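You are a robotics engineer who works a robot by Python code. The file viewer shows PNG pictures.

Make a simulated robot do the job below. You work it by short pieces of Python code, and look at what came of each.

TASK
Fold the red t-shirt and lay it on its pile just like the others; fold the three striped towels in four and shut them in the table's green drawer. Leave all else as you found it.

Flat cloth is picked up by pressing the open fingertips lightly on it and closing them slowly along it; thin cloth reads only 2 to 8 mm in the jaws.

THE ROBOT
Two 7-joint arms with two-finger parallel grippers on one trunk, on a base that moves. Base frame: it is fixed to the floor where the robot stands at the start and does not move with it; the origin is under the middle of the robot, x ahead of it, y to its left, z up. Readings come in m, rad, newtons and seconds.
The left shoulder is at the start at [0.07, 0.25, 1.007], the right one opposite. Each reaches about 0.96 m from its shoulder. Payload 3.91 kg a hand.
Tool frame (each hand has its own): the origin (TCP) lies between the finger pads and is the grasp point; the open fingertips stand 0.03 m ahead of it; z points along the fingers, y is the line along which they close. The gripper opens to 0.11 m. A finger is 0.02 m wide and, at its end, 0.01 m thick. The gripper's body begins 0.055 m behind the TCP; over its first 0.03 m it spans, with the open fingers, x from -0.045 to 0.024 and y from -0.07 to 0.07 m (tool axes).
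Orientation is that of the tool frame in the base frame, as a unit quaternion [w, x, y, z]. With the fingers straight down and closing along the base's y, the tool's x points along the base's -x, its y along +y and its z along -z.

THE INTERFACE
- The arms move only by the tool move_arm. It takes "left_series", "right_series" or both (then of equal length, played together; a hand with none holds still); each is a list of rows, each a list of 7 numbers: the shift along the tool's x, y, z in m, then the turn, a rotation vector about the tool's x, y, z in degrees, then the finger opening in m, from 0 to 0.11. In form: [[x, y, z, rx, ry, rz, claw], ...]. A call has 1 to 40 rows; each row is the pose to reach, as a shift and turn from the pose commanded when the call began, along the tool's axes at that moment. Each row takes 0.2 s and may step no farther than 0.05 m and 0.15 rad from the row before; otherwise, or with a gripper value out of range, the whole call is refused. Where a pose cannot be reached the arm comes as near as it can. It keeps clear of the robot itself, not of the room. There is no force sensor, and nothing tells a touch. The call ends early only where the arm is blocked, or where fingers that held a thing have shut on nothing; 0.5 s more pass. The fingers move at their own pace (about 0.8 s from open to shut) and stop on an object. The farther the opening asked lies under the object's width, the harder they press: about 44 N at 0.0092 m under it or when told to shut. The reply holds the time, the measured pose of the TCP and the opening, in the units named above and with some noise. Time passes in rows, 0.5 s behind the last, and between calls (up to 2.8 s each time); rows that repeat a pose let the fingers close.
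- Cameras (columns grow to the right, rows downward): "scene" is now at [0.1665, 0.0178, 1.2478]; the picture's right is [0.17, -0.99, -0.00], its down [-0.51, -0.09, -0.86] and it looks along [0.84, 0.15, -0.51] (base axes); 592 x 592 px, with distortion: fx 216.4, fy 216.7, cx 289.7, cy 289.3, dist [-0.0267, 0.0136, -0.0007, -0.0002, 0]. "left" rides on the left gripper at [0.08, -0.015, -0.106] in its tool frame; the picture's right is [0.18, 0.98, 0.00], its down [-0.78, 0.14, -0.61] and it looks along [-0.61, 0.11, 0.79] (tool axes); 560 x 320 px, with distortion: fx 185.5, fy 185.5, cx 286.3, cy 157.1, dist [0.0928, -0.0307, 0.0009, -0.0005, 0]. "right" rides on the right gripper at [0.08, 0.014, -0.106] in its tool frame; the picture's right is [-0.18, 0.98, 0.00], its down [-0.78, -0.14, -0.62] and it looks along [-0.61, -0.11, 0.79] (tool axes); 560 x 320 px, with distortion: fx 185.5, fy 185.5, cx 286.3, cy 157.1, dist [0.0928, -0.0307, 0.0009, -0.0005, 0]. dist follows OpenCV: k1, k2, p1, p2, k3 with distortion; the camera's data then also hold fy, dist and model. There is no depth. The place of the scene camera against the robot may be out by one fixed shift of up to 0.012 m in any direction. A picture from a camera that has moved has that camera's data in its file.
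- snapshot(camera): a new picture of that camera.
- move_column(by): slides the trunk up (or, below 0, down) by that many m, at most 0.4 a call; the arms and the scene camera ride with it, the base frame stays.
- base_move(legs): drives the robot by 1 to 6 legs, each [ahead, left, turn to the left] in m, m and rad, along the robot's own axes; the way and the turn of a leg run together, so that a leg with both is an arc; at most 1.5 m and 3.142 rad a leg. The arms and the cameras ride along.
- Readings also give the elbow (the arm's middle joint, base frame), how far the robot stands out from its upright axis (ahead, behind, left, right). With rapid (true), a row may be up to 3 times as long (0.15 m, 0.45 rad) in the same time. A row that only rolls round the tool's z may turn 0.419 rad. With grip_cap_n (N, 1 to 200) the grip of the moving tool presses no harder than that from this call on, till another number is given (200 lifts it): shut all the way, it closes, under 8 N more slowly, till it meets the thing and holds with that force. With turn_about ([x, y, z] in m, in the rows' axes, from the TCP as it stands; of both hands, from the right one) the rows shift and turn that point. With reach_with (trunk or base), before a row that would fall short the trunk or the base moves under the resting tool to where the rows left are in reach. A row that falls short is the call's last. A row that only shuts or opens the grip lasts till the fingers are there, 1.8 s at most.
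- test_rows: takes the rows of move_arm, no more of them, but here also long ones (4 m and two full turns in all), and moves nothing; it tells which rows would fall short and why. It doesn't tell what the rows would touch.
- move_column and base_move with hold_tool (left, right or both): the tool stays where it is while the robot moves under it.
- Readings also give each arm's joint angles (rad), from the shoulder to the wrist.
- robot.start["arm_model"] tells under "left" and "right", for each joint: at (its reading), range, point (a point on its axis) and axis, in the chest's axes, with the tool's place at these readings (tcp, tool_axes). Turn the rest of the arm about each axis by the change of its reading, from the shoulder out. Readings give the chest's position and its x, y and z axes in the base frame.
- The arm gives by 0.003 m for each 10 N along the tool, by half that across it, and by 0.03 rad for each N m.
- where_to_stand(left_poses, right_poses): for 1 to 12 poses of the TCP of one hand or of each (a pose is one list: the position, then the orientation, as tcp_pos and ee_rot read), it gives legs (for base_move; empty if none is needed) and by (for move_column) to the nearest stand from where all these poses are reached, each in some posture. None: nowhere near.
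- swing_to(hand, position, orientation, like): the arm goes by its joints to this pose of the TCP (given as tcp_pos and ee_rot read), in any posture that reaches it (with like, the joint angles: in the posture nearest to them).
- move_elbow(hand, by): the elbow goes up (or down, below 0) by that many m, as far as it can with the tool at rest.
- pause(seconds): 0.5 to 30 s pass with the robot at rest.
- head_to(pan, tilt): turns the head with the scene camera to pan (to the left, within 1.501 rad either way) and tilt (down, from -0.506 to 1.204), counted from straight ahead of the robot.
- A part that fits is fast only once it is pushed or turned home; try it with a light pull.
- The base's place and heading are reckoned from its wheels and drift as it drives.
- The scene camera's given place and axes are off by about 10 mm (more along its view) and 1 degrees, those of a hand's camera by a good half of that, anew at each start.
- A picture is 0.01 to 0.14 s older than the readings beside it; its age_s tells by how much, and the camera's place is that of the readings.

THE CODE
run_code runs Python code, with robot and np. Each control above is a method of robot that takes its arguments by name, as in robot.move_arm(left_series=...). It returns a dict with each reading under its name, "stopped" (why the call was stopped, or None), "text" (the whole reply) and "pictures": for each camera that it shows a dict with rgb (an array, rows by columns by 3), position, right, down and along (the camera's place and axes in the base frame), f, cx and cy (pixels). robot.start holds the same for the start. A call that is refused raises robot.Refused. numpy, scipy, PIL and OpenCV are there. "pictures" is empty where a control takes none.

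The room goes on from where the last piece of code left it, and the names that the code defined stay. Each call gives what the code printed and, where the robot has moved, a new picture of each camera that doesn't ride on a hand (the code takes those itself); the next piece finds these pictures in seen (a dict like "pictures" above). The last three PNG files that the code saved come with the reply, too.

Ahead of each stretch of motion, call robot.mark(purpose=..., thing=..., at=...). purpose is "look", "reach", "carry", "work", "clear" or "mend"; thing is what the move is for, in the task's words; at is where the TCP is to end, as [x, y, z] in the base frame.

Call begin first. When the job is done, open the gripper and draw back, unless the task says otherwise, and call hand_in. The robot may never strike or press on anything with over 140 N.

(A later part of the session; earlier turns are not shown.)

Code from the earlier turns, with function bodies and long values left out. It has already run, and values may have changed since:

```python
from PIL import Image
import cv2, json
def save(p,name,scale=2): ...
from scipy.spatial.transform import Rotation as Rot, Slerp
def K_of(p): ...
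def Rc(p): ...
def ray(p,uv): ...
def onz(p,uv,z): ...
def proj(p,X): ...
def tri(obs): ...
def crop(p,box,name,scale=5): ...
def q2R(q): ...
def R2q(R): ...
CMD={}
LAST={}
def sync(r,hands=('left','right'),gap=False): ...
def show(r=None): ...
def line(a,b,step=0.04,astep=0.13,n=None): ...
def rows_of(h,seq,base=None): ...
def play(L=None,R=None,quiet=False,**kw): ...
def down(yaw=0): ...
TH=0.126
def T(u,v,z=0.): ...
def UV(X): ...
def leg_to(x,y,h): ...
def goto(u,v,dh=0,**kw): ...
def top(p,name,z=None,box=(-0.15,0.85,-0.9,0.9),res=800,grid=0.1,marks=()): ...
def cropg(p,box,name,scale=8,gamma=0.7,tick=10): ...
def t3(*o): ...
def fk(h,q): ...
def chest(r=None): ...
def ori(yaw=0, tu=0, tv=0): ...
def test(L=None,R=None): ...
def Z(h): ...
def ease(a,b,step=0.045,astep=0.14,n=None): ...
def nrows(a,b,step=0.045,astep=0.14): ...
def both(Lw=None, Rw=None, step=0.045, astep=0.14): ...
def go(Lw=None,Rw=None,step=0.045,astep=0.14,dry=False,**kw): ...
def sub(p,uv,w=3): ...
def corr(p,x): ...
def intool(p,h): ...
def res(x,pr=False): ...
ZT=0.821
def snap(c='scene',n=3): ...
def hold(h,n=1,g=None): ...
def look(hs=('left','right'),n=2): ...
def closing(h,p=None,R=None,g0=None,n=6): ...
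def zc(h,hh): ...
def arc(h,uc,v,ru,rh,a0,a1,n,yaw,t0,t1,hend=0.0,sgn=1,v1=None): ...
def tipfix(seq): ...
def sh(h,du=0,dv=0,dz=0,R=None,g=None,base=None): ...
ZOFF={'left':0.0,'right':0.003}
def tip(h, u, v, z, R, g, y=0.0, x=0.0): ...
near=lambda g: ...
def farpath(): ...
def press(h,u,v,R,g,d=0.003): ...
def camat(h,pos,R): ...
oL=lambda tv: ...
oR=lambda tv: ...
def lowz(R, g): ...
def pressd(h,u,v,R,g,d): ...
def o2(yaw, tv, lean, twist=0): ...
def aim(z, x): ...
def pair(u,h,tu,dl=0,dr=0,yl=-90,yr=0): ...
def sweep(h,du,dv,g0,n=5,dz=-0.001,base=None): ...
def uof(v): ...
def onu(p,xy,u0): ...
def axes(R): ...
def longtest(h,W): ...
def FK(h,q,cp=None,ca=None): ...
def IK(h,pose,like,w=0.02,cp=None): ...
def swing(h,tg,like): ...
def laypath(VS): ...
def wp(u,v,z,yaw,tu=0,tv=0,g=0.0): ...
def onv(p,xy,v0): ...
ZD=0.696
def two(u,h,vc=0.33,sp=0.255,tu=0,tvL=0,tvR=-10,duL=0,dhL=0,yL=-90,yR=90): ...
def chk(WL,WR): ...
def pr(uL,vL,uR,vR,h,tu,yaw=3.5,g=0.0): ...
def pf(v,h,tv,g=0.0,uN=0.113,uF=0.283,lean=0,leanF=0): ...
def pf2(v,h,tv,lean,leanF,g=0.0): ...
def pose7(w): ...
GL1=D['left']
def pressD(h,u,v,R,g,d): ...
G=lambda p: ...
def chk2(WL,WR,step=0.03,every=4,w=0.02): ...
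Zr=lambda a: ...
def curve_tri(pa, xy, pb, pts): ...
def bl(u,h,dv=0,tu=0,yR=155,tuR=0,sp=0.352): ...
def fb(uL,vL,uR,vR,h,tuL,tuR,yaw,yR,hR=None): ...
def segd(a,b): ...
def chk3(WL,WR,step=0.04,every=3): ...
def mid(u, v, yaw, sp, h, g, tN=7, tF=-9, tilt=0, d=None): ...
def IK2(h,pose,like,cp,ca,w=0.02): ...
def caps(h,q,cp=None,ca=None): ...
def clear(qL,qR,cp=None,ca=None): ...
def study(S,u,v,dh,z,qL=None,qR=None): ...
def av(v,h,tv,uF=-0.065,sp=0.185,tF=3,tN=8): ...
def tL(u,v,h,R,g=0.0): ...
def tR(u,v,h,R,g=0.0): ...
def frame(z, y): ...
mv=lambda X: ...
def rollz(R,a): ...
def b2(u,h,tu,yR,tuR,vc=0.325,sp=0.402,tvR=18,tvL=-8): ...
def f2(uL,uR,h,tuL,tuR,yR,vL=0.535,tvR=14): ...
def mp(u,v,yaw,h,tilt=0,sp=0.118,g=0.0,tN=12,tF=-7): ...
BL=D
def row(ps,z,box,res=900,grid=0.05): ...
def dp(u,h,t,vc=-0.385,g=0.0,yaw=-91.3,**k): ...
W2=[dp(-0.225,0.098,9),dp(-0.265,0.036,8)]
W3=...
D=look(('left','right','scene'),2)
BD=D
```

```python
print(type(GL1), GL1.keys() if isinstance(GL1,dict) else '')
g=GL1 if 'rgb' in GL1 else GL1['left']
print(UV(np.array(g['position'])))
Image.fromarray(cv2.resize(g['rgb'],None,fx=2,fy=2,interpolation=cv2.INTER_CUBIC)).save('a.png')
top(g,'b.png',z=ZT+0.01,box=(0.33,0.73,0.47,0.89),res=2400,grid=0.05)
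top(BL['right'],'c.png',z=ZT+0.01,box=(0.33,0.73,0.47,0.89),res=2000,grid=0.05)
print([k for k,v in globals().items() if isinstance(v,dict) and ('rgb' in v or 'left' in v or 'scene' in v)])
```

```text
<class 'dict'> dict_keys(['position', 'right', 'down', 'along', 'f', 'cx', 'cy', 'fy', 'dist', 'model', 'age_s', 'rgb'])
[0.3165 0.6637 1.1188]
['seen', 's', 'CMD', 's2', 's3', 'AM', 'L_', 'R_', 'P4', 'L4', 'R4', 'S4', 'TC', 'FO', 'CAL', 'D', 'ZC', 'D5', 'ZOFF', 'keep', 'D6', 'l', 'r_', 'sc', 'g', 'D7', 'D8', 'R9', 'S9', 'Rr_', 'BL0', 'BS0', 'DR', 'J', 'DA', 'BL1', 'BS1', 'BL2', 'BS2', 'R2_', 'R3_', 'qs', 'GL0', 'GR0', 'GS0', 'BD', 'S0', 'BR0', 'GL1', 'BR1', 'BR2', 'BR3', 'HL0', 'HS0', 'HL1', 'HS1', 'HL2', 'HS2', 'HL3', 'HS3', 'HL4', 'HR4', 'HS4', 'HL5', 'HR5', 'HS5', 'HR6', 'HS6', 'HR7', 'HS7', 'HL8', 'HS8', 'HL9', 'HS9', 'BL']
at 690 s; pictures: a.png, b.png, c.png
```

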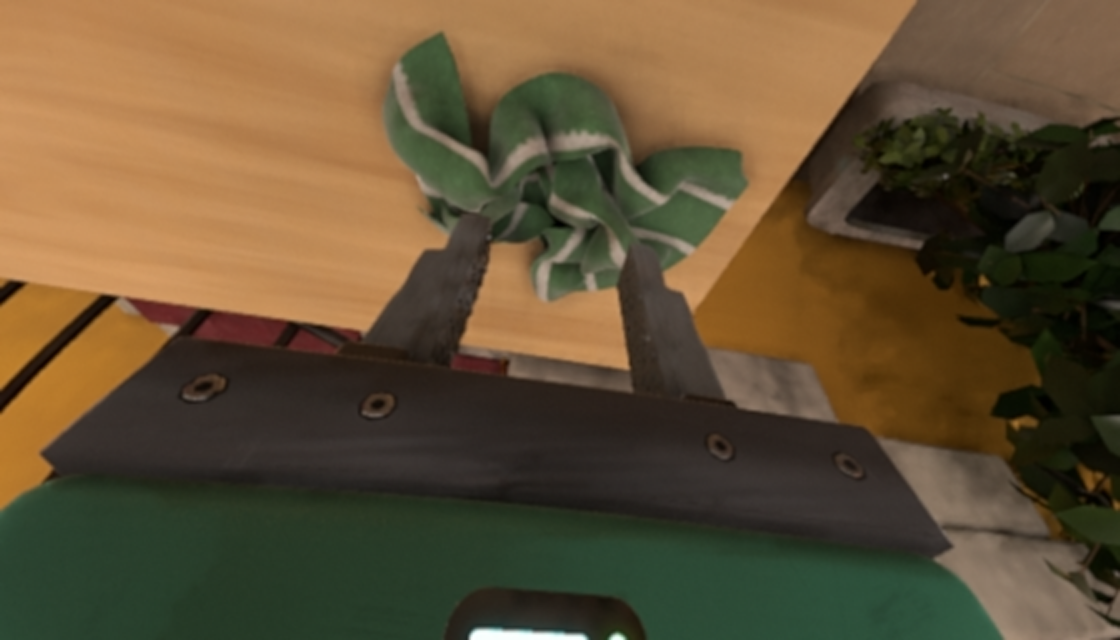

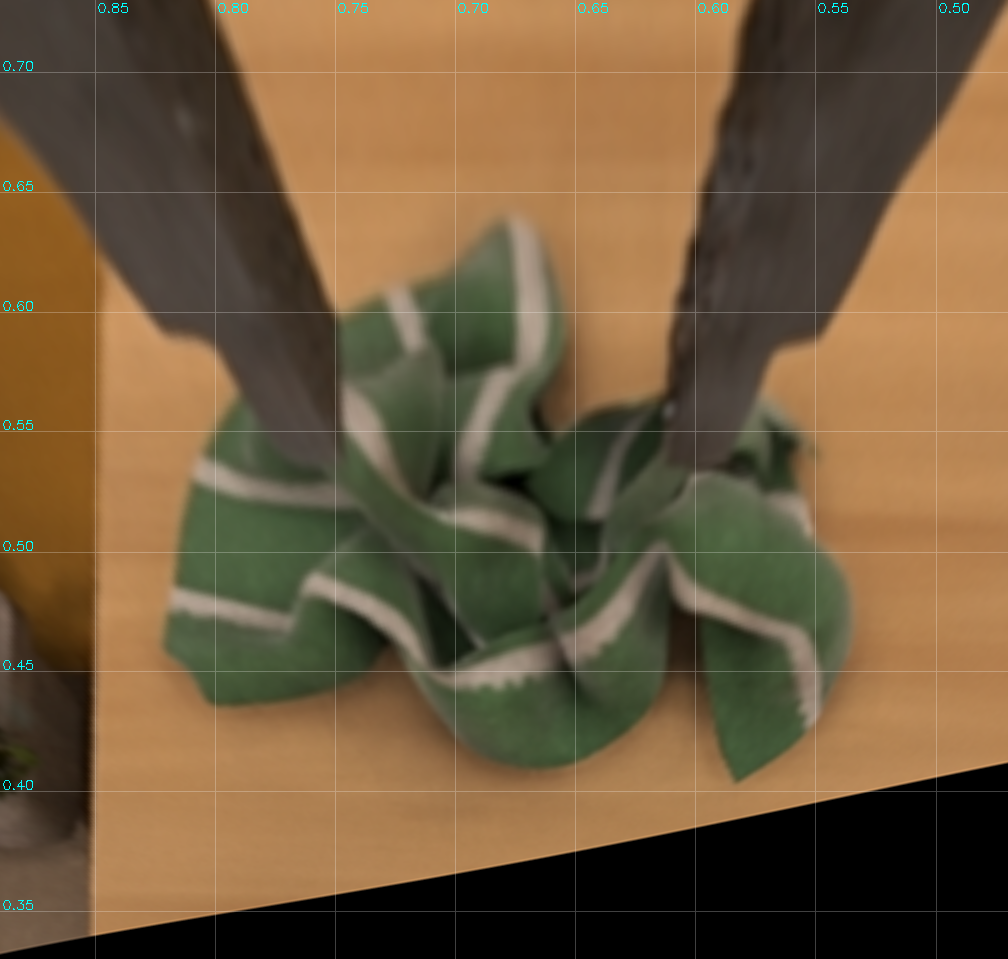

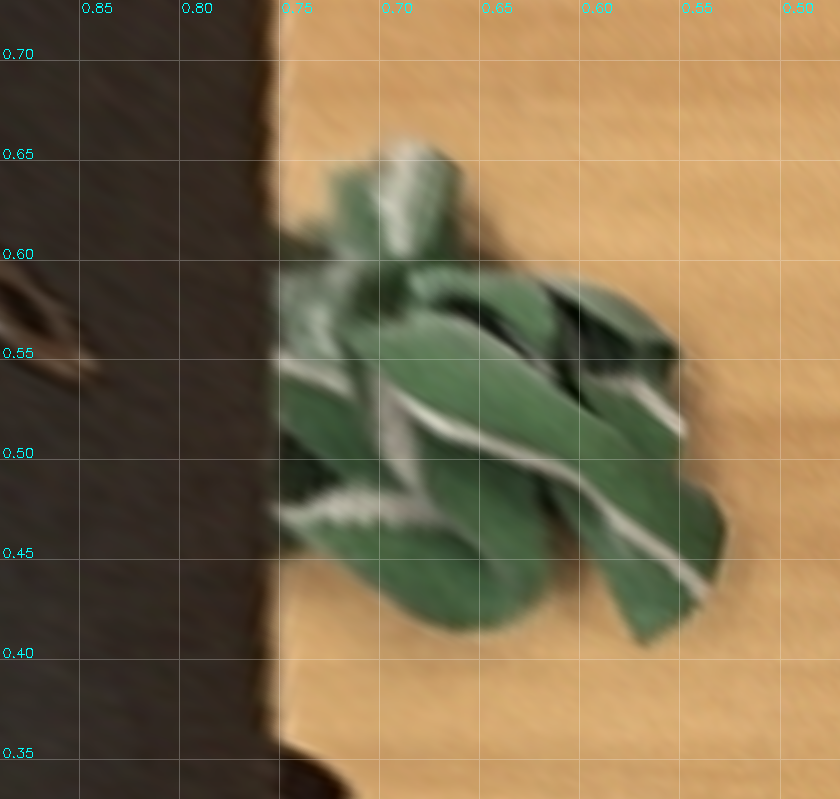

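```python
S=BD['scene']
cropg(S,(20,260,180,360),'a.png',scale=7)
for xy in ((149,338),):
    print(UV(onz(S,xy,0.0)))
print(ZOFF)
```

```text
[[0.0846 0.7952 0.    ]]
{'left': 0.0, 'right': 0.003}
at 690 s; pictures: a.png
```

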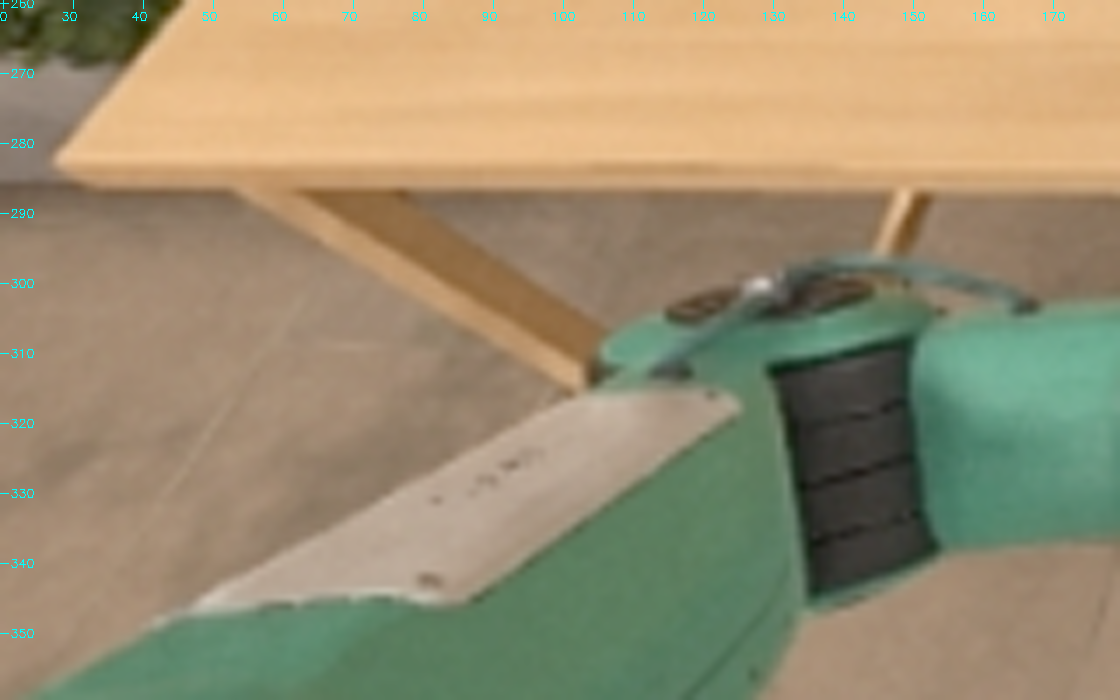

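```python
def asnow(P,u,v,dh=0):
    # the pose that, after the base has gone to (u,v,dh), becomes P
    b=np.array(LAST['robot x, y, heading']); t=T(u,v,0); Z=Rot.from_euler('z',b[2]-(TH+dh))
    return (np.array([b[0],b[1],0])+Z.apply(P[0]-np.array([t[0],t[1],0])),Z*P[1],P[2])
HLv=tL(0.44,0.77,0.14,ori(-90,8,0),0.05); HRv=tR(0.40,0.565,0.14,ori(0,15,0),0.055)
GLp=tL(0.46,0.785,0.0,ori(-85,0,0),0.05); GRp=tR(0.43,0.57,0.0,ori(0,12,0),0.055)
study([(HLv,HRv),(GLp,GRp)],-0.27,0.62,0,1.389,np.array(LAST['left_joint angles']),np.array(LAST['right_joint angles']))
WL=[sh('left',0.05,0.04,0.085,g=0.03),asnow(HLv,-0.27,0.62)]; WR=[sh('right',0.05,0.01,0.085,g=0.03,R=Zr(-20)*CMD['right'][1]),asnow(HRv,-0.27,0.62)]
chk3(WL,WR); print(go(WL,WR,dry=True)['text'])
```

```text
[ 1.11  0.41 -1.35  1.21  1.07 -1.36 -0.78] 0.0 [ 0.78  0.2  -0.9   1.39  0.53 -1.58  0.8 ] 0.0 (0.079, 'wrist', 'wrist')
[ 1.02  0.13 -1.32  0.52  1.14 -1.19 -1.08] 0.0 [ 0.77  0.06 -0.94  0.89  0.51 -1.25  0.67] 0.0 (0.087, 'wrist', 'wrist')
2 [ 0.9   0.47 -1.46  1.93  0.9  -1.37 -0.15] 0.0 [ 0.63  0.72 -1.15  2.08  0.8  -1.53 -0.05] 0.0 (0.081, 'back', 'back')
5 [ 0.98  0.5  -1.43  1.76  1.   -1.36 -0.34] 0.0 [ 0.67  0.56 -1.06  1.9   0.74 -1.57  0.25] 0.0 (0.086, 'back', 'body')
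8 [ 1.06  0.49 -1.4   1.53  1.06 -1.36 -0.54] 0.0 [ 0.71  0.4  -0.98  1.68  0.65 -1.6   0.54] 0.0 (0.084, 'back', 'body')
11 [ 1.14  0.43 -1.39  1.24  1.1  -1.34 -0.75] 0.0 [ 0.78  0.22 -0.92  1.41  0.54 -1.59  0.82] 0.0 (0.079, 'wrist', 'wrist')
worst (0.061, 'back', 'back')
every row is in reach
every row is in reach
at 690 s; pictures: scene
```

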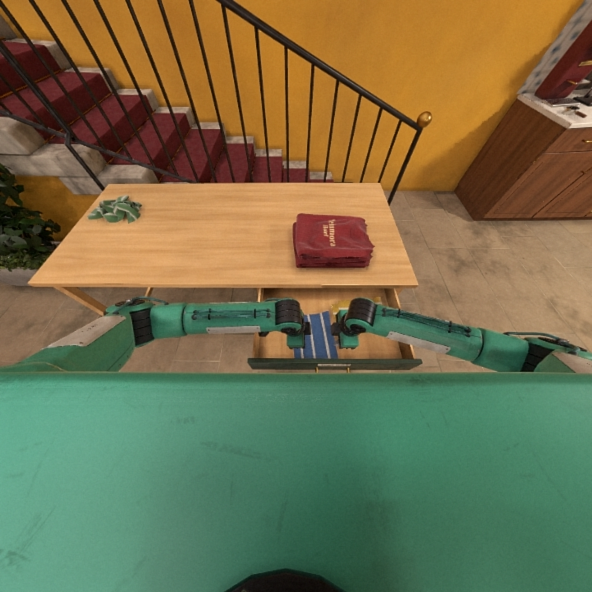

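```python
robot.mark(purpose='reach',thing='green striped towel',at=[float(x) for x in GRp[0]])
WL[1]=asnow(HLv,-0.255,0.63); WR[1]=asnow(HRv,-0.255,0.63)
r=go(WL,WR)
r=goto(-0.255,0.63)
show()
D=look(('left','right','scene'),3); GD=D
Image.fromarray(row([D['left'],D['right']],ZT+0.004,(0.34,0.64,0.48,0.88),res=2000)).save('a.png')
```

```text
left [0.7948 0.0457 0.9902] cmd [0.7941 0.0451 0.9907] gap 0.0503 roterr 0.2 elbow [0.4829, 0.2788, 1.2331] q [1.124, 0.443, -1.391, 1.318, 1.073, -1.356, -0.695]
right [ 0.7735 -0.1633  0.9925] cmd [ 0.7727 -0.1634  0.993 ] gap 0.0549 roterr 0.3 elbow [0.5039, -0.463, 1.112] q [0.75, 0.257, -0.909, 1.496, 0.534, -1.616, 0.836]
t 693.1 base [0.1222, -0.1679, 0.107] chest [0.1298, -0.1646, 1.3896] stopped None
base uv [-0.2491  0.6114  0.    ] -0.015
left [1.0728 0.9832 0.9899] cmd [1.0728 0.9832 0.9899] gap 0.0503 roterr 0.0 elbow [0.7589, 1.214, 1.2331] q [1.124, 0.443, -1.391, 1.316, 1.075, -1.356, -0.695]
right [1.0528 0.7737 0.9921] cmd [1.0528 0.7737 0.9921] gap 0.0549 roterr 0.0 elbow [0.7849, 0.4721, 1.1119] q [0.75, 0.257, -0.909, 1.496, 0.534, -1.614, 0.834]
t 698.6 base [0.4043, 0.7702, 0.111] chest [0.4093, 0.7683, 1.3893] stopped None
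at 699 s; pictures: scene, hands.png, t.png, a.png
```

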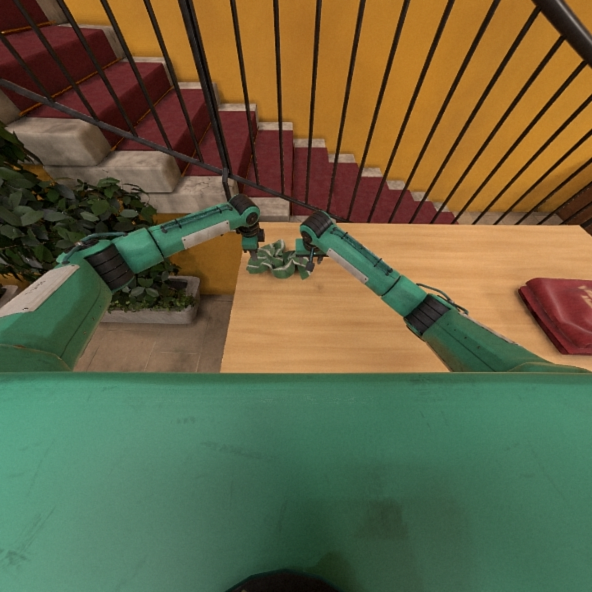

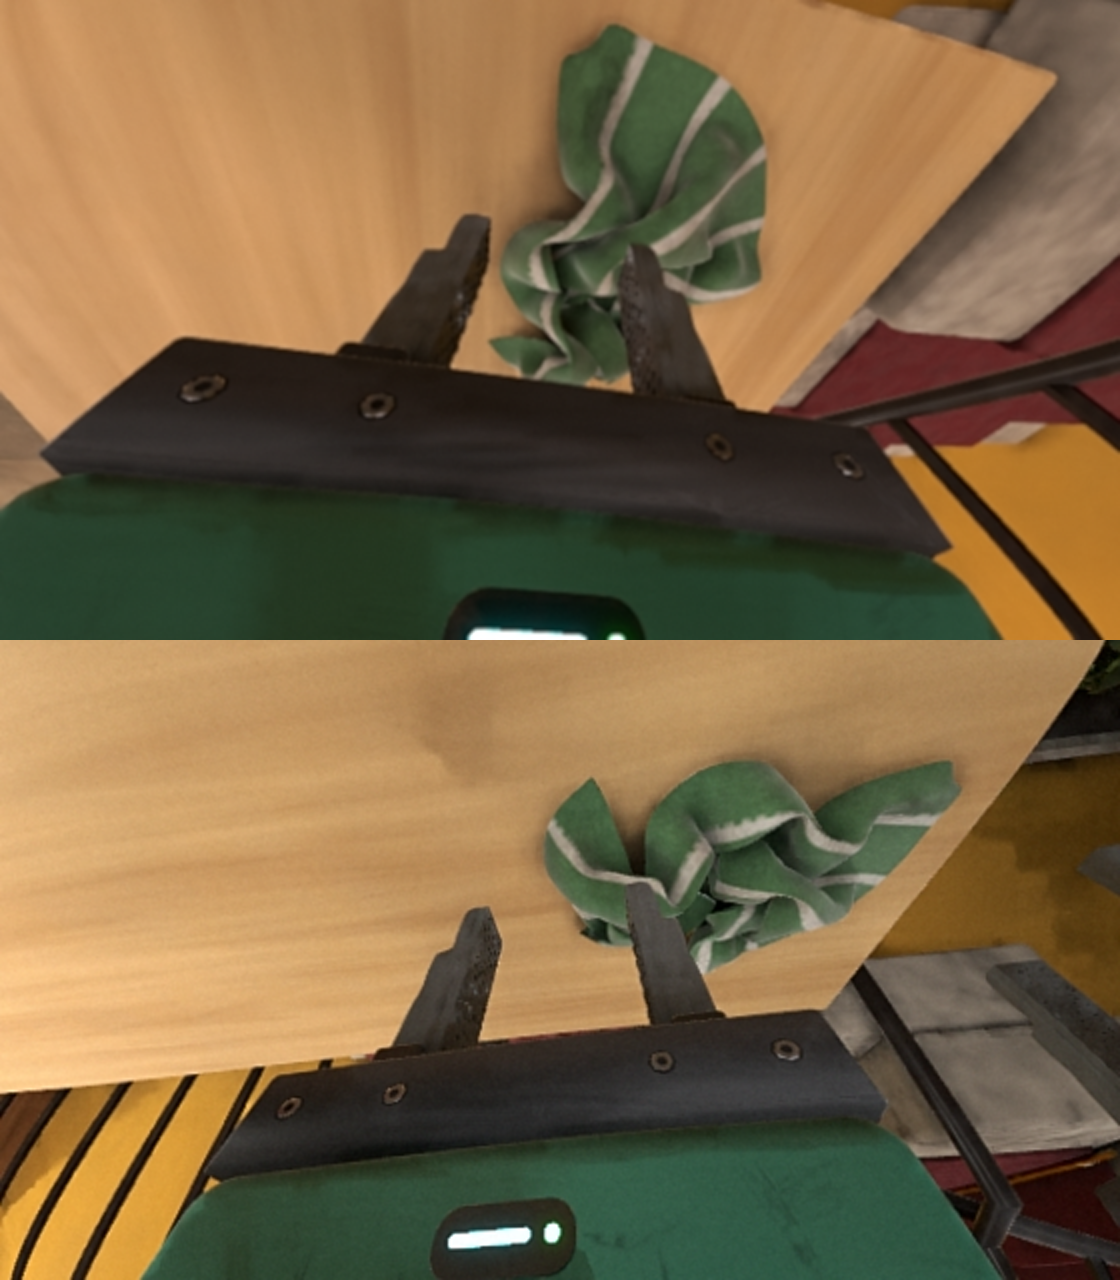

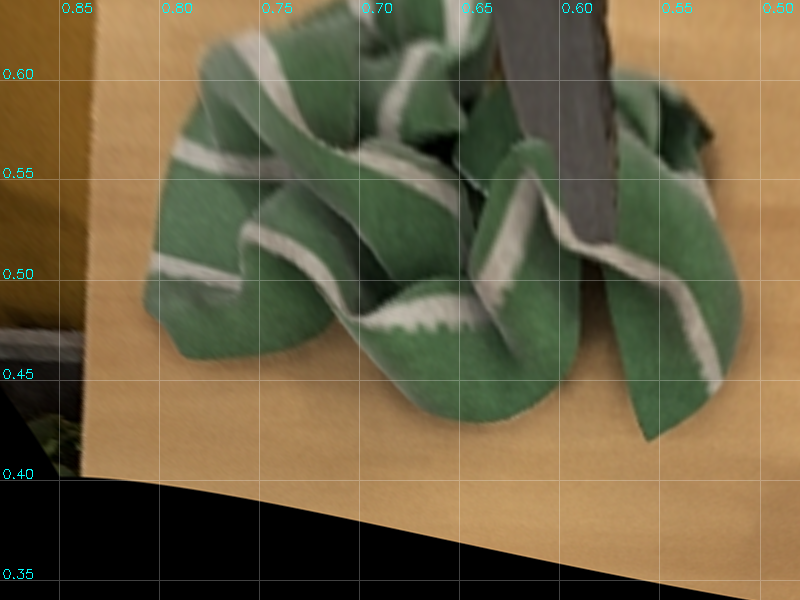

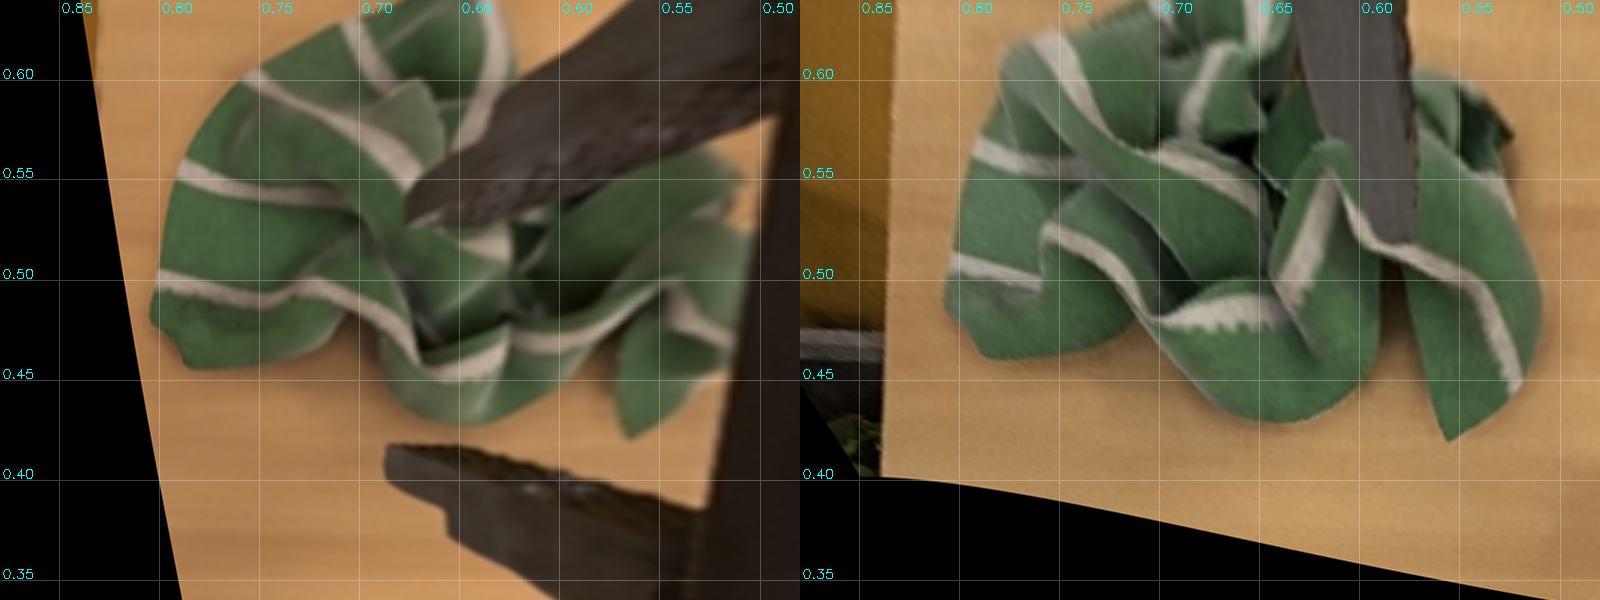

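```python
RL=ori(-90,0,0); RR=Zr(14)*ori(0,12,0)
WL=[tL(0.486,0.777,0.04,RL,0.05)]; WR=[tR(0.453,0.537,0.045,RR,0.05)]
t=go(WL+[pressd('left',0.488,0.777,RL,0.05,0.004)],WR+[pressd('right',0.458,0.538,RR,0.05,0.002)],dry=True); print(t['text'])
r=go(WL,WR,step=0.035)
D=look(('left','right'),3); GD2=D
cropg(D['left'],(220,20,360,160),'a.png',scale=7)
cropg(D['right'],(210,40,350,180),'b.png',scale=7)
```

```text
every row is in reach
every row is in reach
left [1.1122 1.027  0.8925] cmd [1.1128 1.0269 0.891 ] gap 0.0503 roterr 0.2 elbow [0.776, 1.1471, 1.2029] q [1.063, 0.264, -1.36, 0.771, 1.173, -1.262, -1.042]
right [1.1035 0.782  0.8984] cmd [1.1044 0.7824 0.8983] gap 0.0489 roterr 0.2 elbow [0.7961, 0.5109, 1.119] q [0.794, 0.162, -0.953, 1.08, 0.614, -1.333, 0.44]
t 700.9 base [0.4043, 0.7701, 0.111] chest [0.4094, 0.7677, 1.3895] stopped None
at 701 s; pictures: scene, hands.png, a.png, b.png
```

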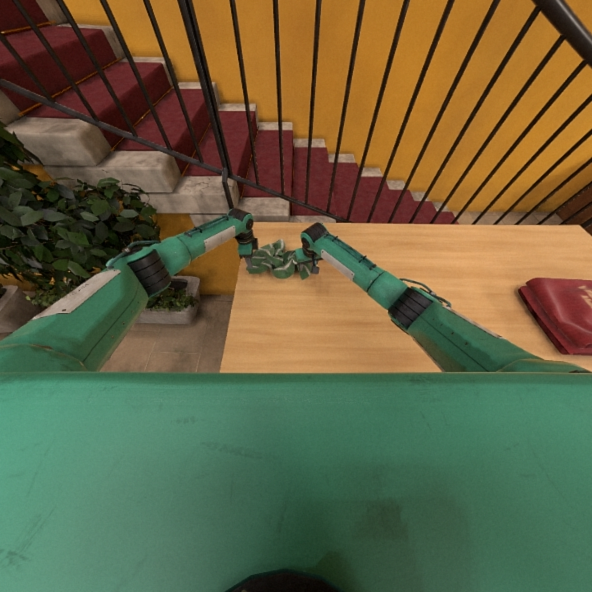

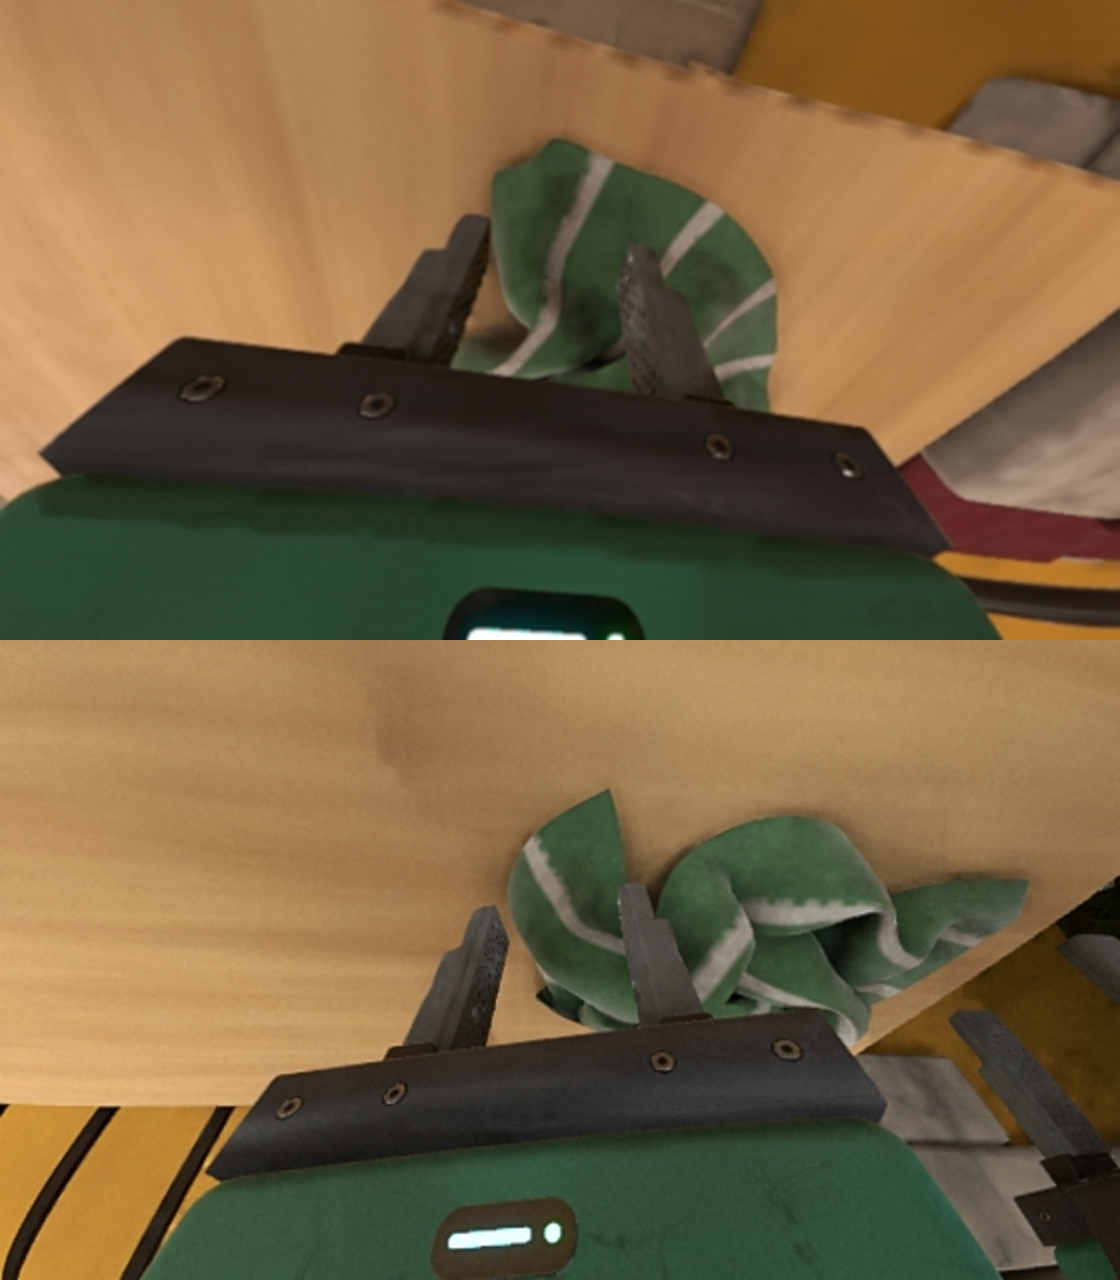

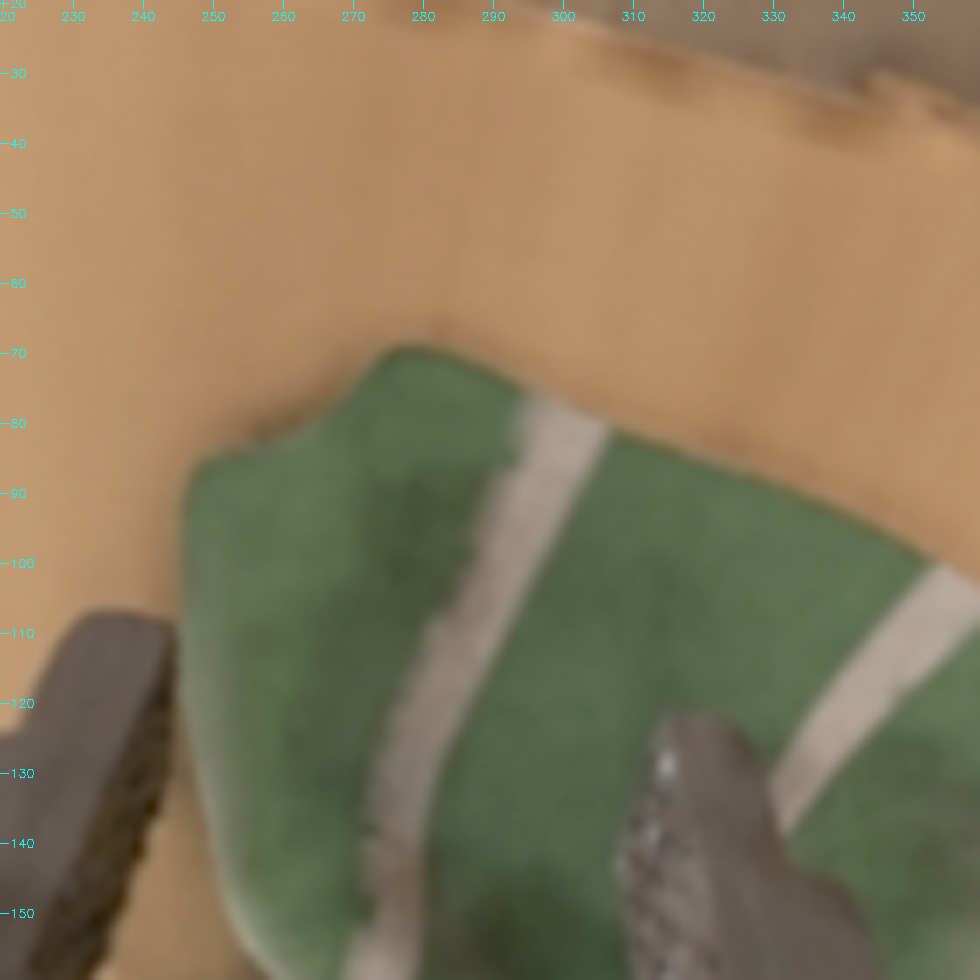

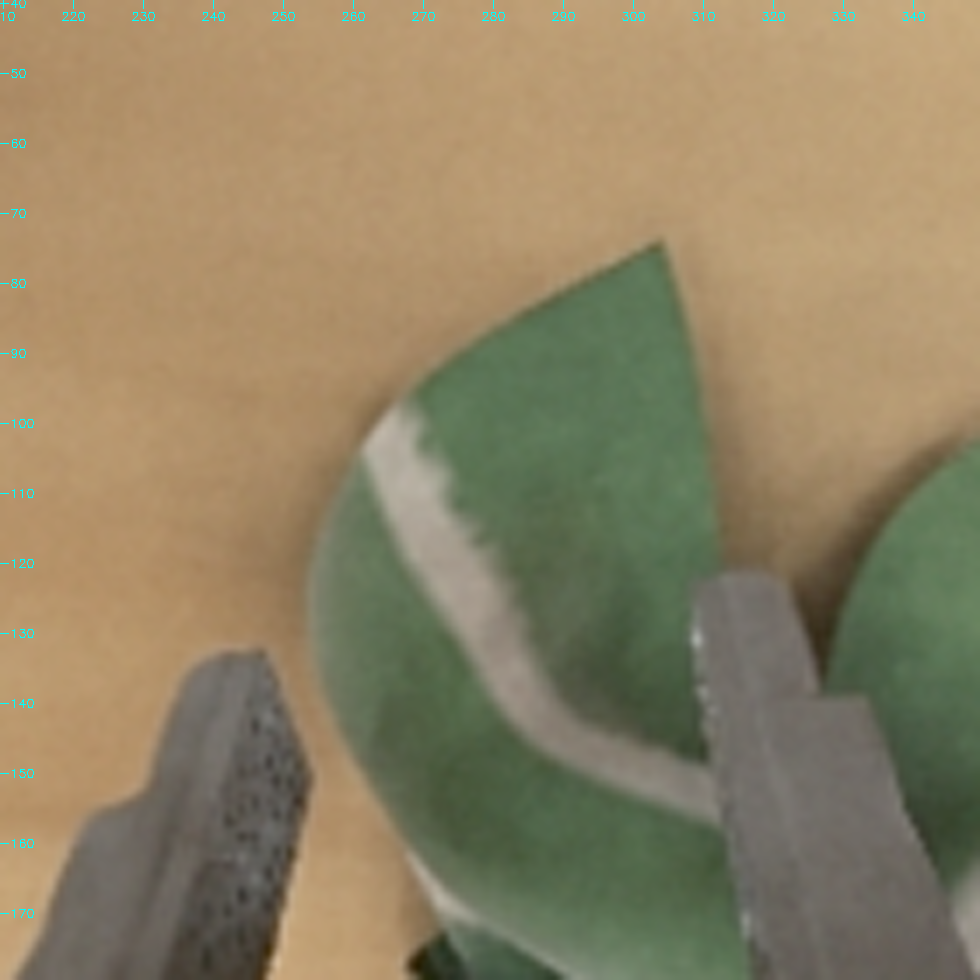

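```python
t3((GD2['right'],(304,74)),(GD['right'],(296,68.7)),(GD['left'],(244.5,170)))
t3((GD2['right'],(265,100)),(GD['right'],(275.5,91.5)))
t3((GD2['right'],(288,145)),(GD['right'],(290,113.5)))
t3((GD2['left'],(301,78)),(GD['left'],(322,19)))
t3((GD2['left'],(278,69)),(GD['left'],(306,12)),(GD['right'],(480,74)))
t3((GD2['left'],(247.5,87)),(GD['left'],(283,28)),(GD['right'],(475.5,61)))
def foot(p,pose,box,name,scale=7,h=None):
    cropg(p,box,name,scale=scale); im=np.array(Image.open(name))
    P_,R_,g_=pose
    for s in(-1,1):
        X=np.array([P_+R_.apply([x,s*y,0.03]) for x,y in((-.01,g_/2),(.01,g_/2),(.01,g_/2+.01),(-.01,g_/2+.01))]); X[:,2]=ZT+0.003 if h is None else h
        m=(proj(p,X)-np.array(box[:2])+.5)*scale
        cv2.polylines(im,[m.astype(np.int32)],True,(255,0,255),2)
    Image.fromarray(im).save(name)
PL=pressd('left',0.489,0.777,RL,0.048,0.004); PR=pressd('right',0.458,0.541,RR,0.044,0.002)
foot(GD2['left'],PL,(220,40,360,160),'a.png'); foot(GD2['right'],PR,(220,50,350,170),'b.png')
```

```text
[0.4218 0.5581 0.8182] [array([-0.8,  0.6]), array([ 0.7, -1.3]), array([0.4, 0.4])]
[0.436  0.5246 0.8399] [array([-0. ,  1.1]), array([-0.1, -0.7])]
[0.4352 0.5419 0.8932] [array([-0.2,  0.2]), array([ 0. , -0.1])]
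[0.5009 0.8024 0.8193] [array([0.7, 1. ]), array([-0.5, -0.8])]
[0.4811 0.8058 0.8265] [array([1.3, 3.3]), array([ 1.1, -1. ]), array([ 1.6, -2. ])]
[0.4584 0.7879 0.8274] [array([1.7, 2.7]), array([ 0.9, -0.3]), array([ 2. , -2.3])]
at 701 s; pictures: a.png, b.png
```

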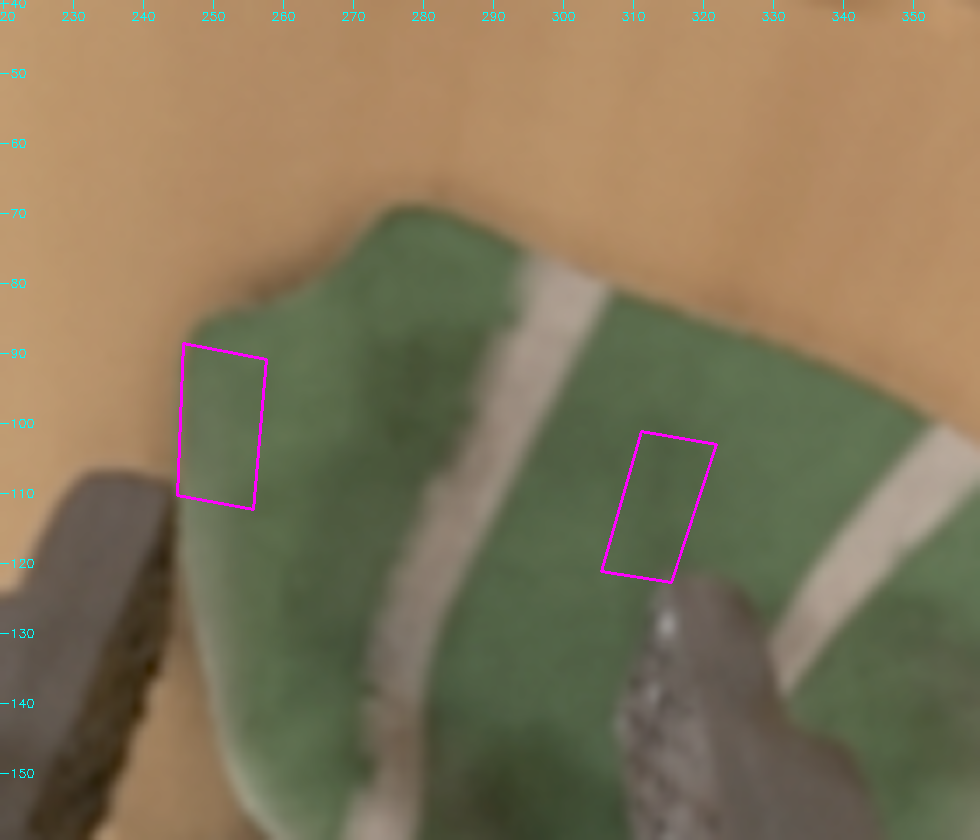

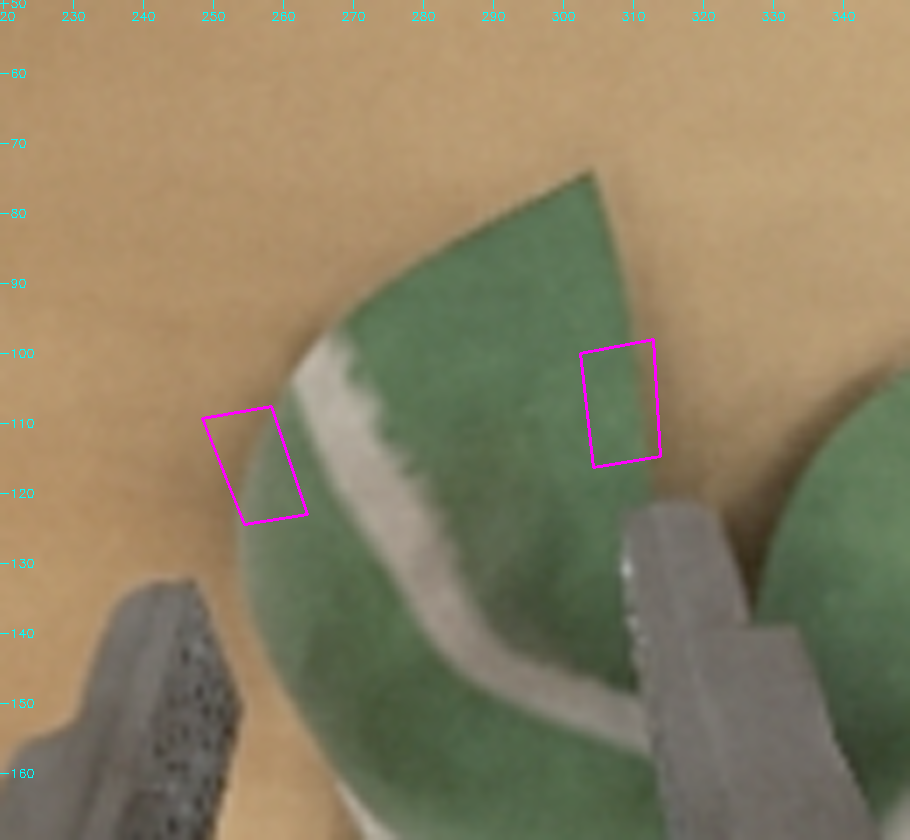

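```python
PL=pressd('left',0.490,0.777,RL,0.048,0.004); PR=pressd('right',0.458,0.540,RR,0.044,0.001)
r=go([sh('left',dz=0.014,base=PL),PL],[sh('right',dz=0.014,base=PR),PR],step=[0.02,0.007])
D=look(('left','right'),2)
```

```text
left [1.1155 1.0274 0.8505] cmd [1.1168 1.0274 0.846 ] gap 0.0472 roterr 0.3 elbow [0.78, 1.1049, 1.189] q [1.031, 0.157, -1.342, 0.538, 1.173, -1.178, -1.161]
right [1.1075 0.786  0.8593] cmd [1.109  0.786  0.8534] gap 0.0437 roterr 0.5 elbow [0.7919, 0.531, 1.1148] q [0.782, 0.112, -0.958, 0.937, 0.593, -1.222, 0.4]
t 702.0 base [0.4043, 0.7701, 0.111] chest [0.4068, 0.7668, 1.3902] stopped None
at 702 s; pictures: scene, hands.png
```

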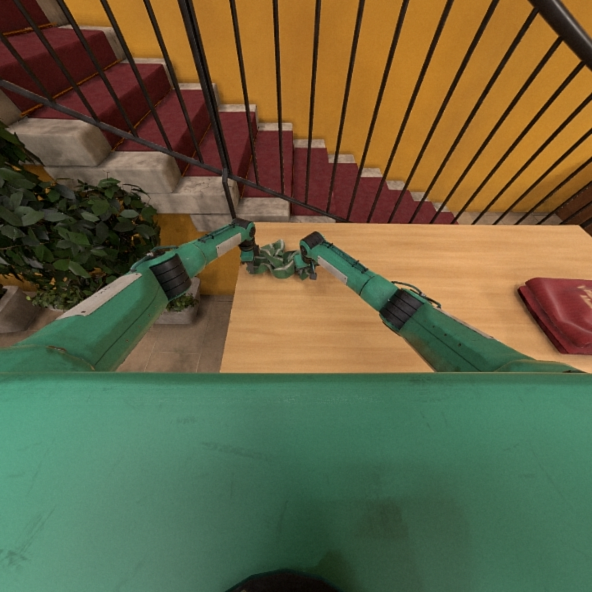

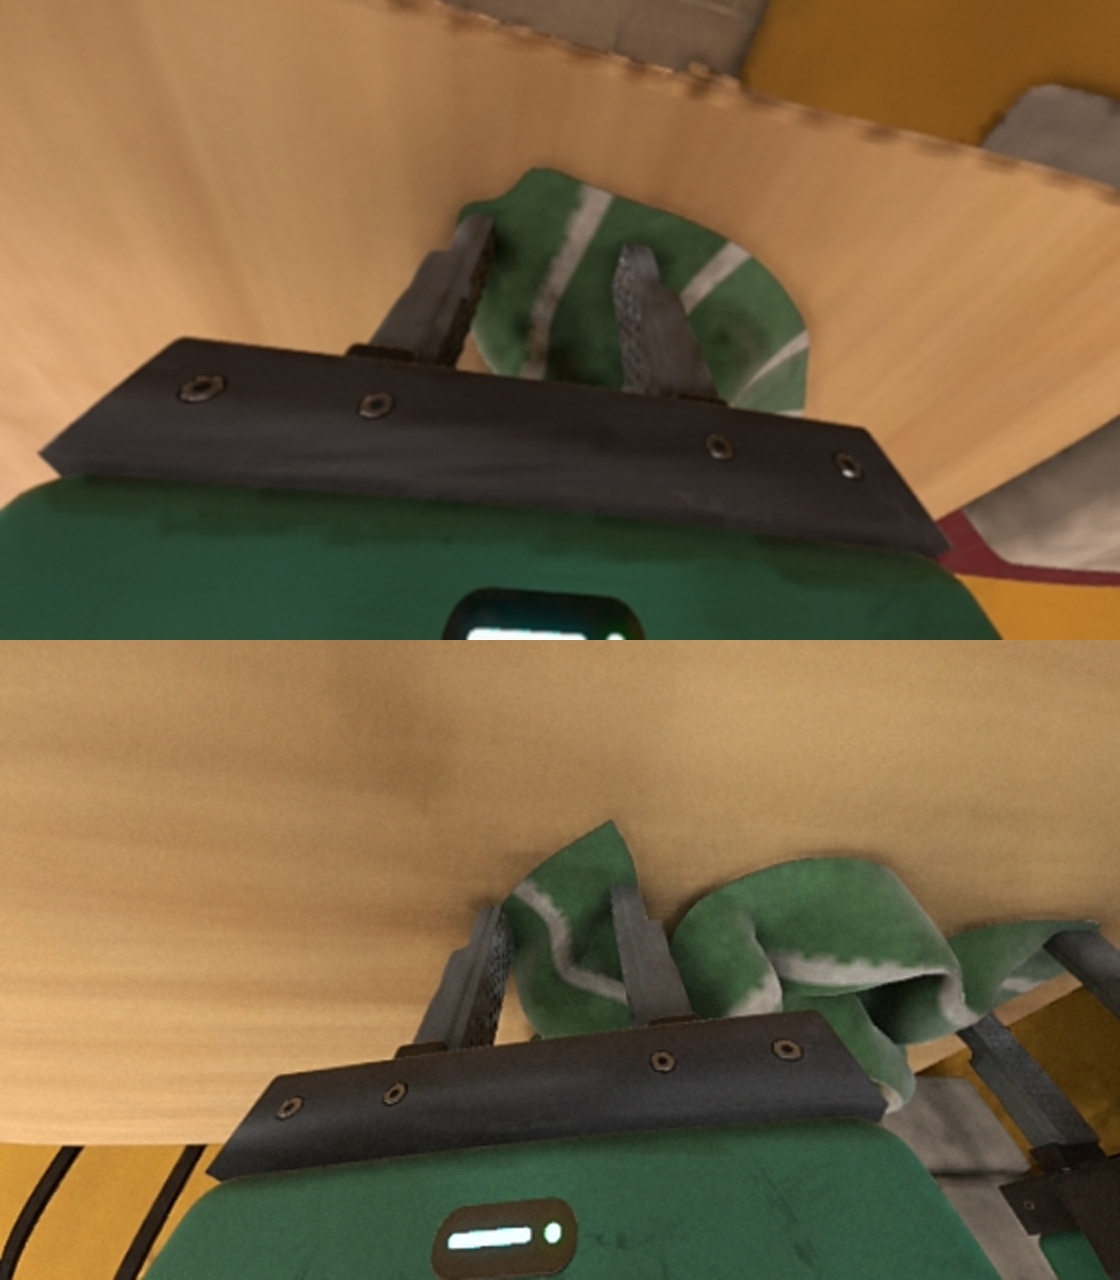

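```python
pl=sh('left',dz=0.0005); pr_=sh('right',dz=0.0015)
r=play(closing('left',pl[0],n=7),closing('right',pr_[0],n=7))
D=look(('left','right'),2)
```

```text
left [1.1169 1.0267 0.8505] cmd [1.1168 1.0274 0.8465] gap 0.0023 roterr 0.4 elbow [0.7818, 1.1009, 1.1899] q [1.035, 0.145, -1.346, 0.522, 1.169, -1.183, -1.168]
right [1.1081 0.787  0.8592] cmd [1.109  0.786  0.8549] gap 0.0029 roterr 0.3 elbow [0.7919, 0.5319, 1.1151] q [0.784, 0.108, -0.956, 0.934, 0.595, -1.227, 0.4]
t 704.3 base [0.4043, 0.7701, 0.111] chest [0.4078, 0.767, 1.3895] stopped None
at 704 s; pictures: scene, hands.png
```

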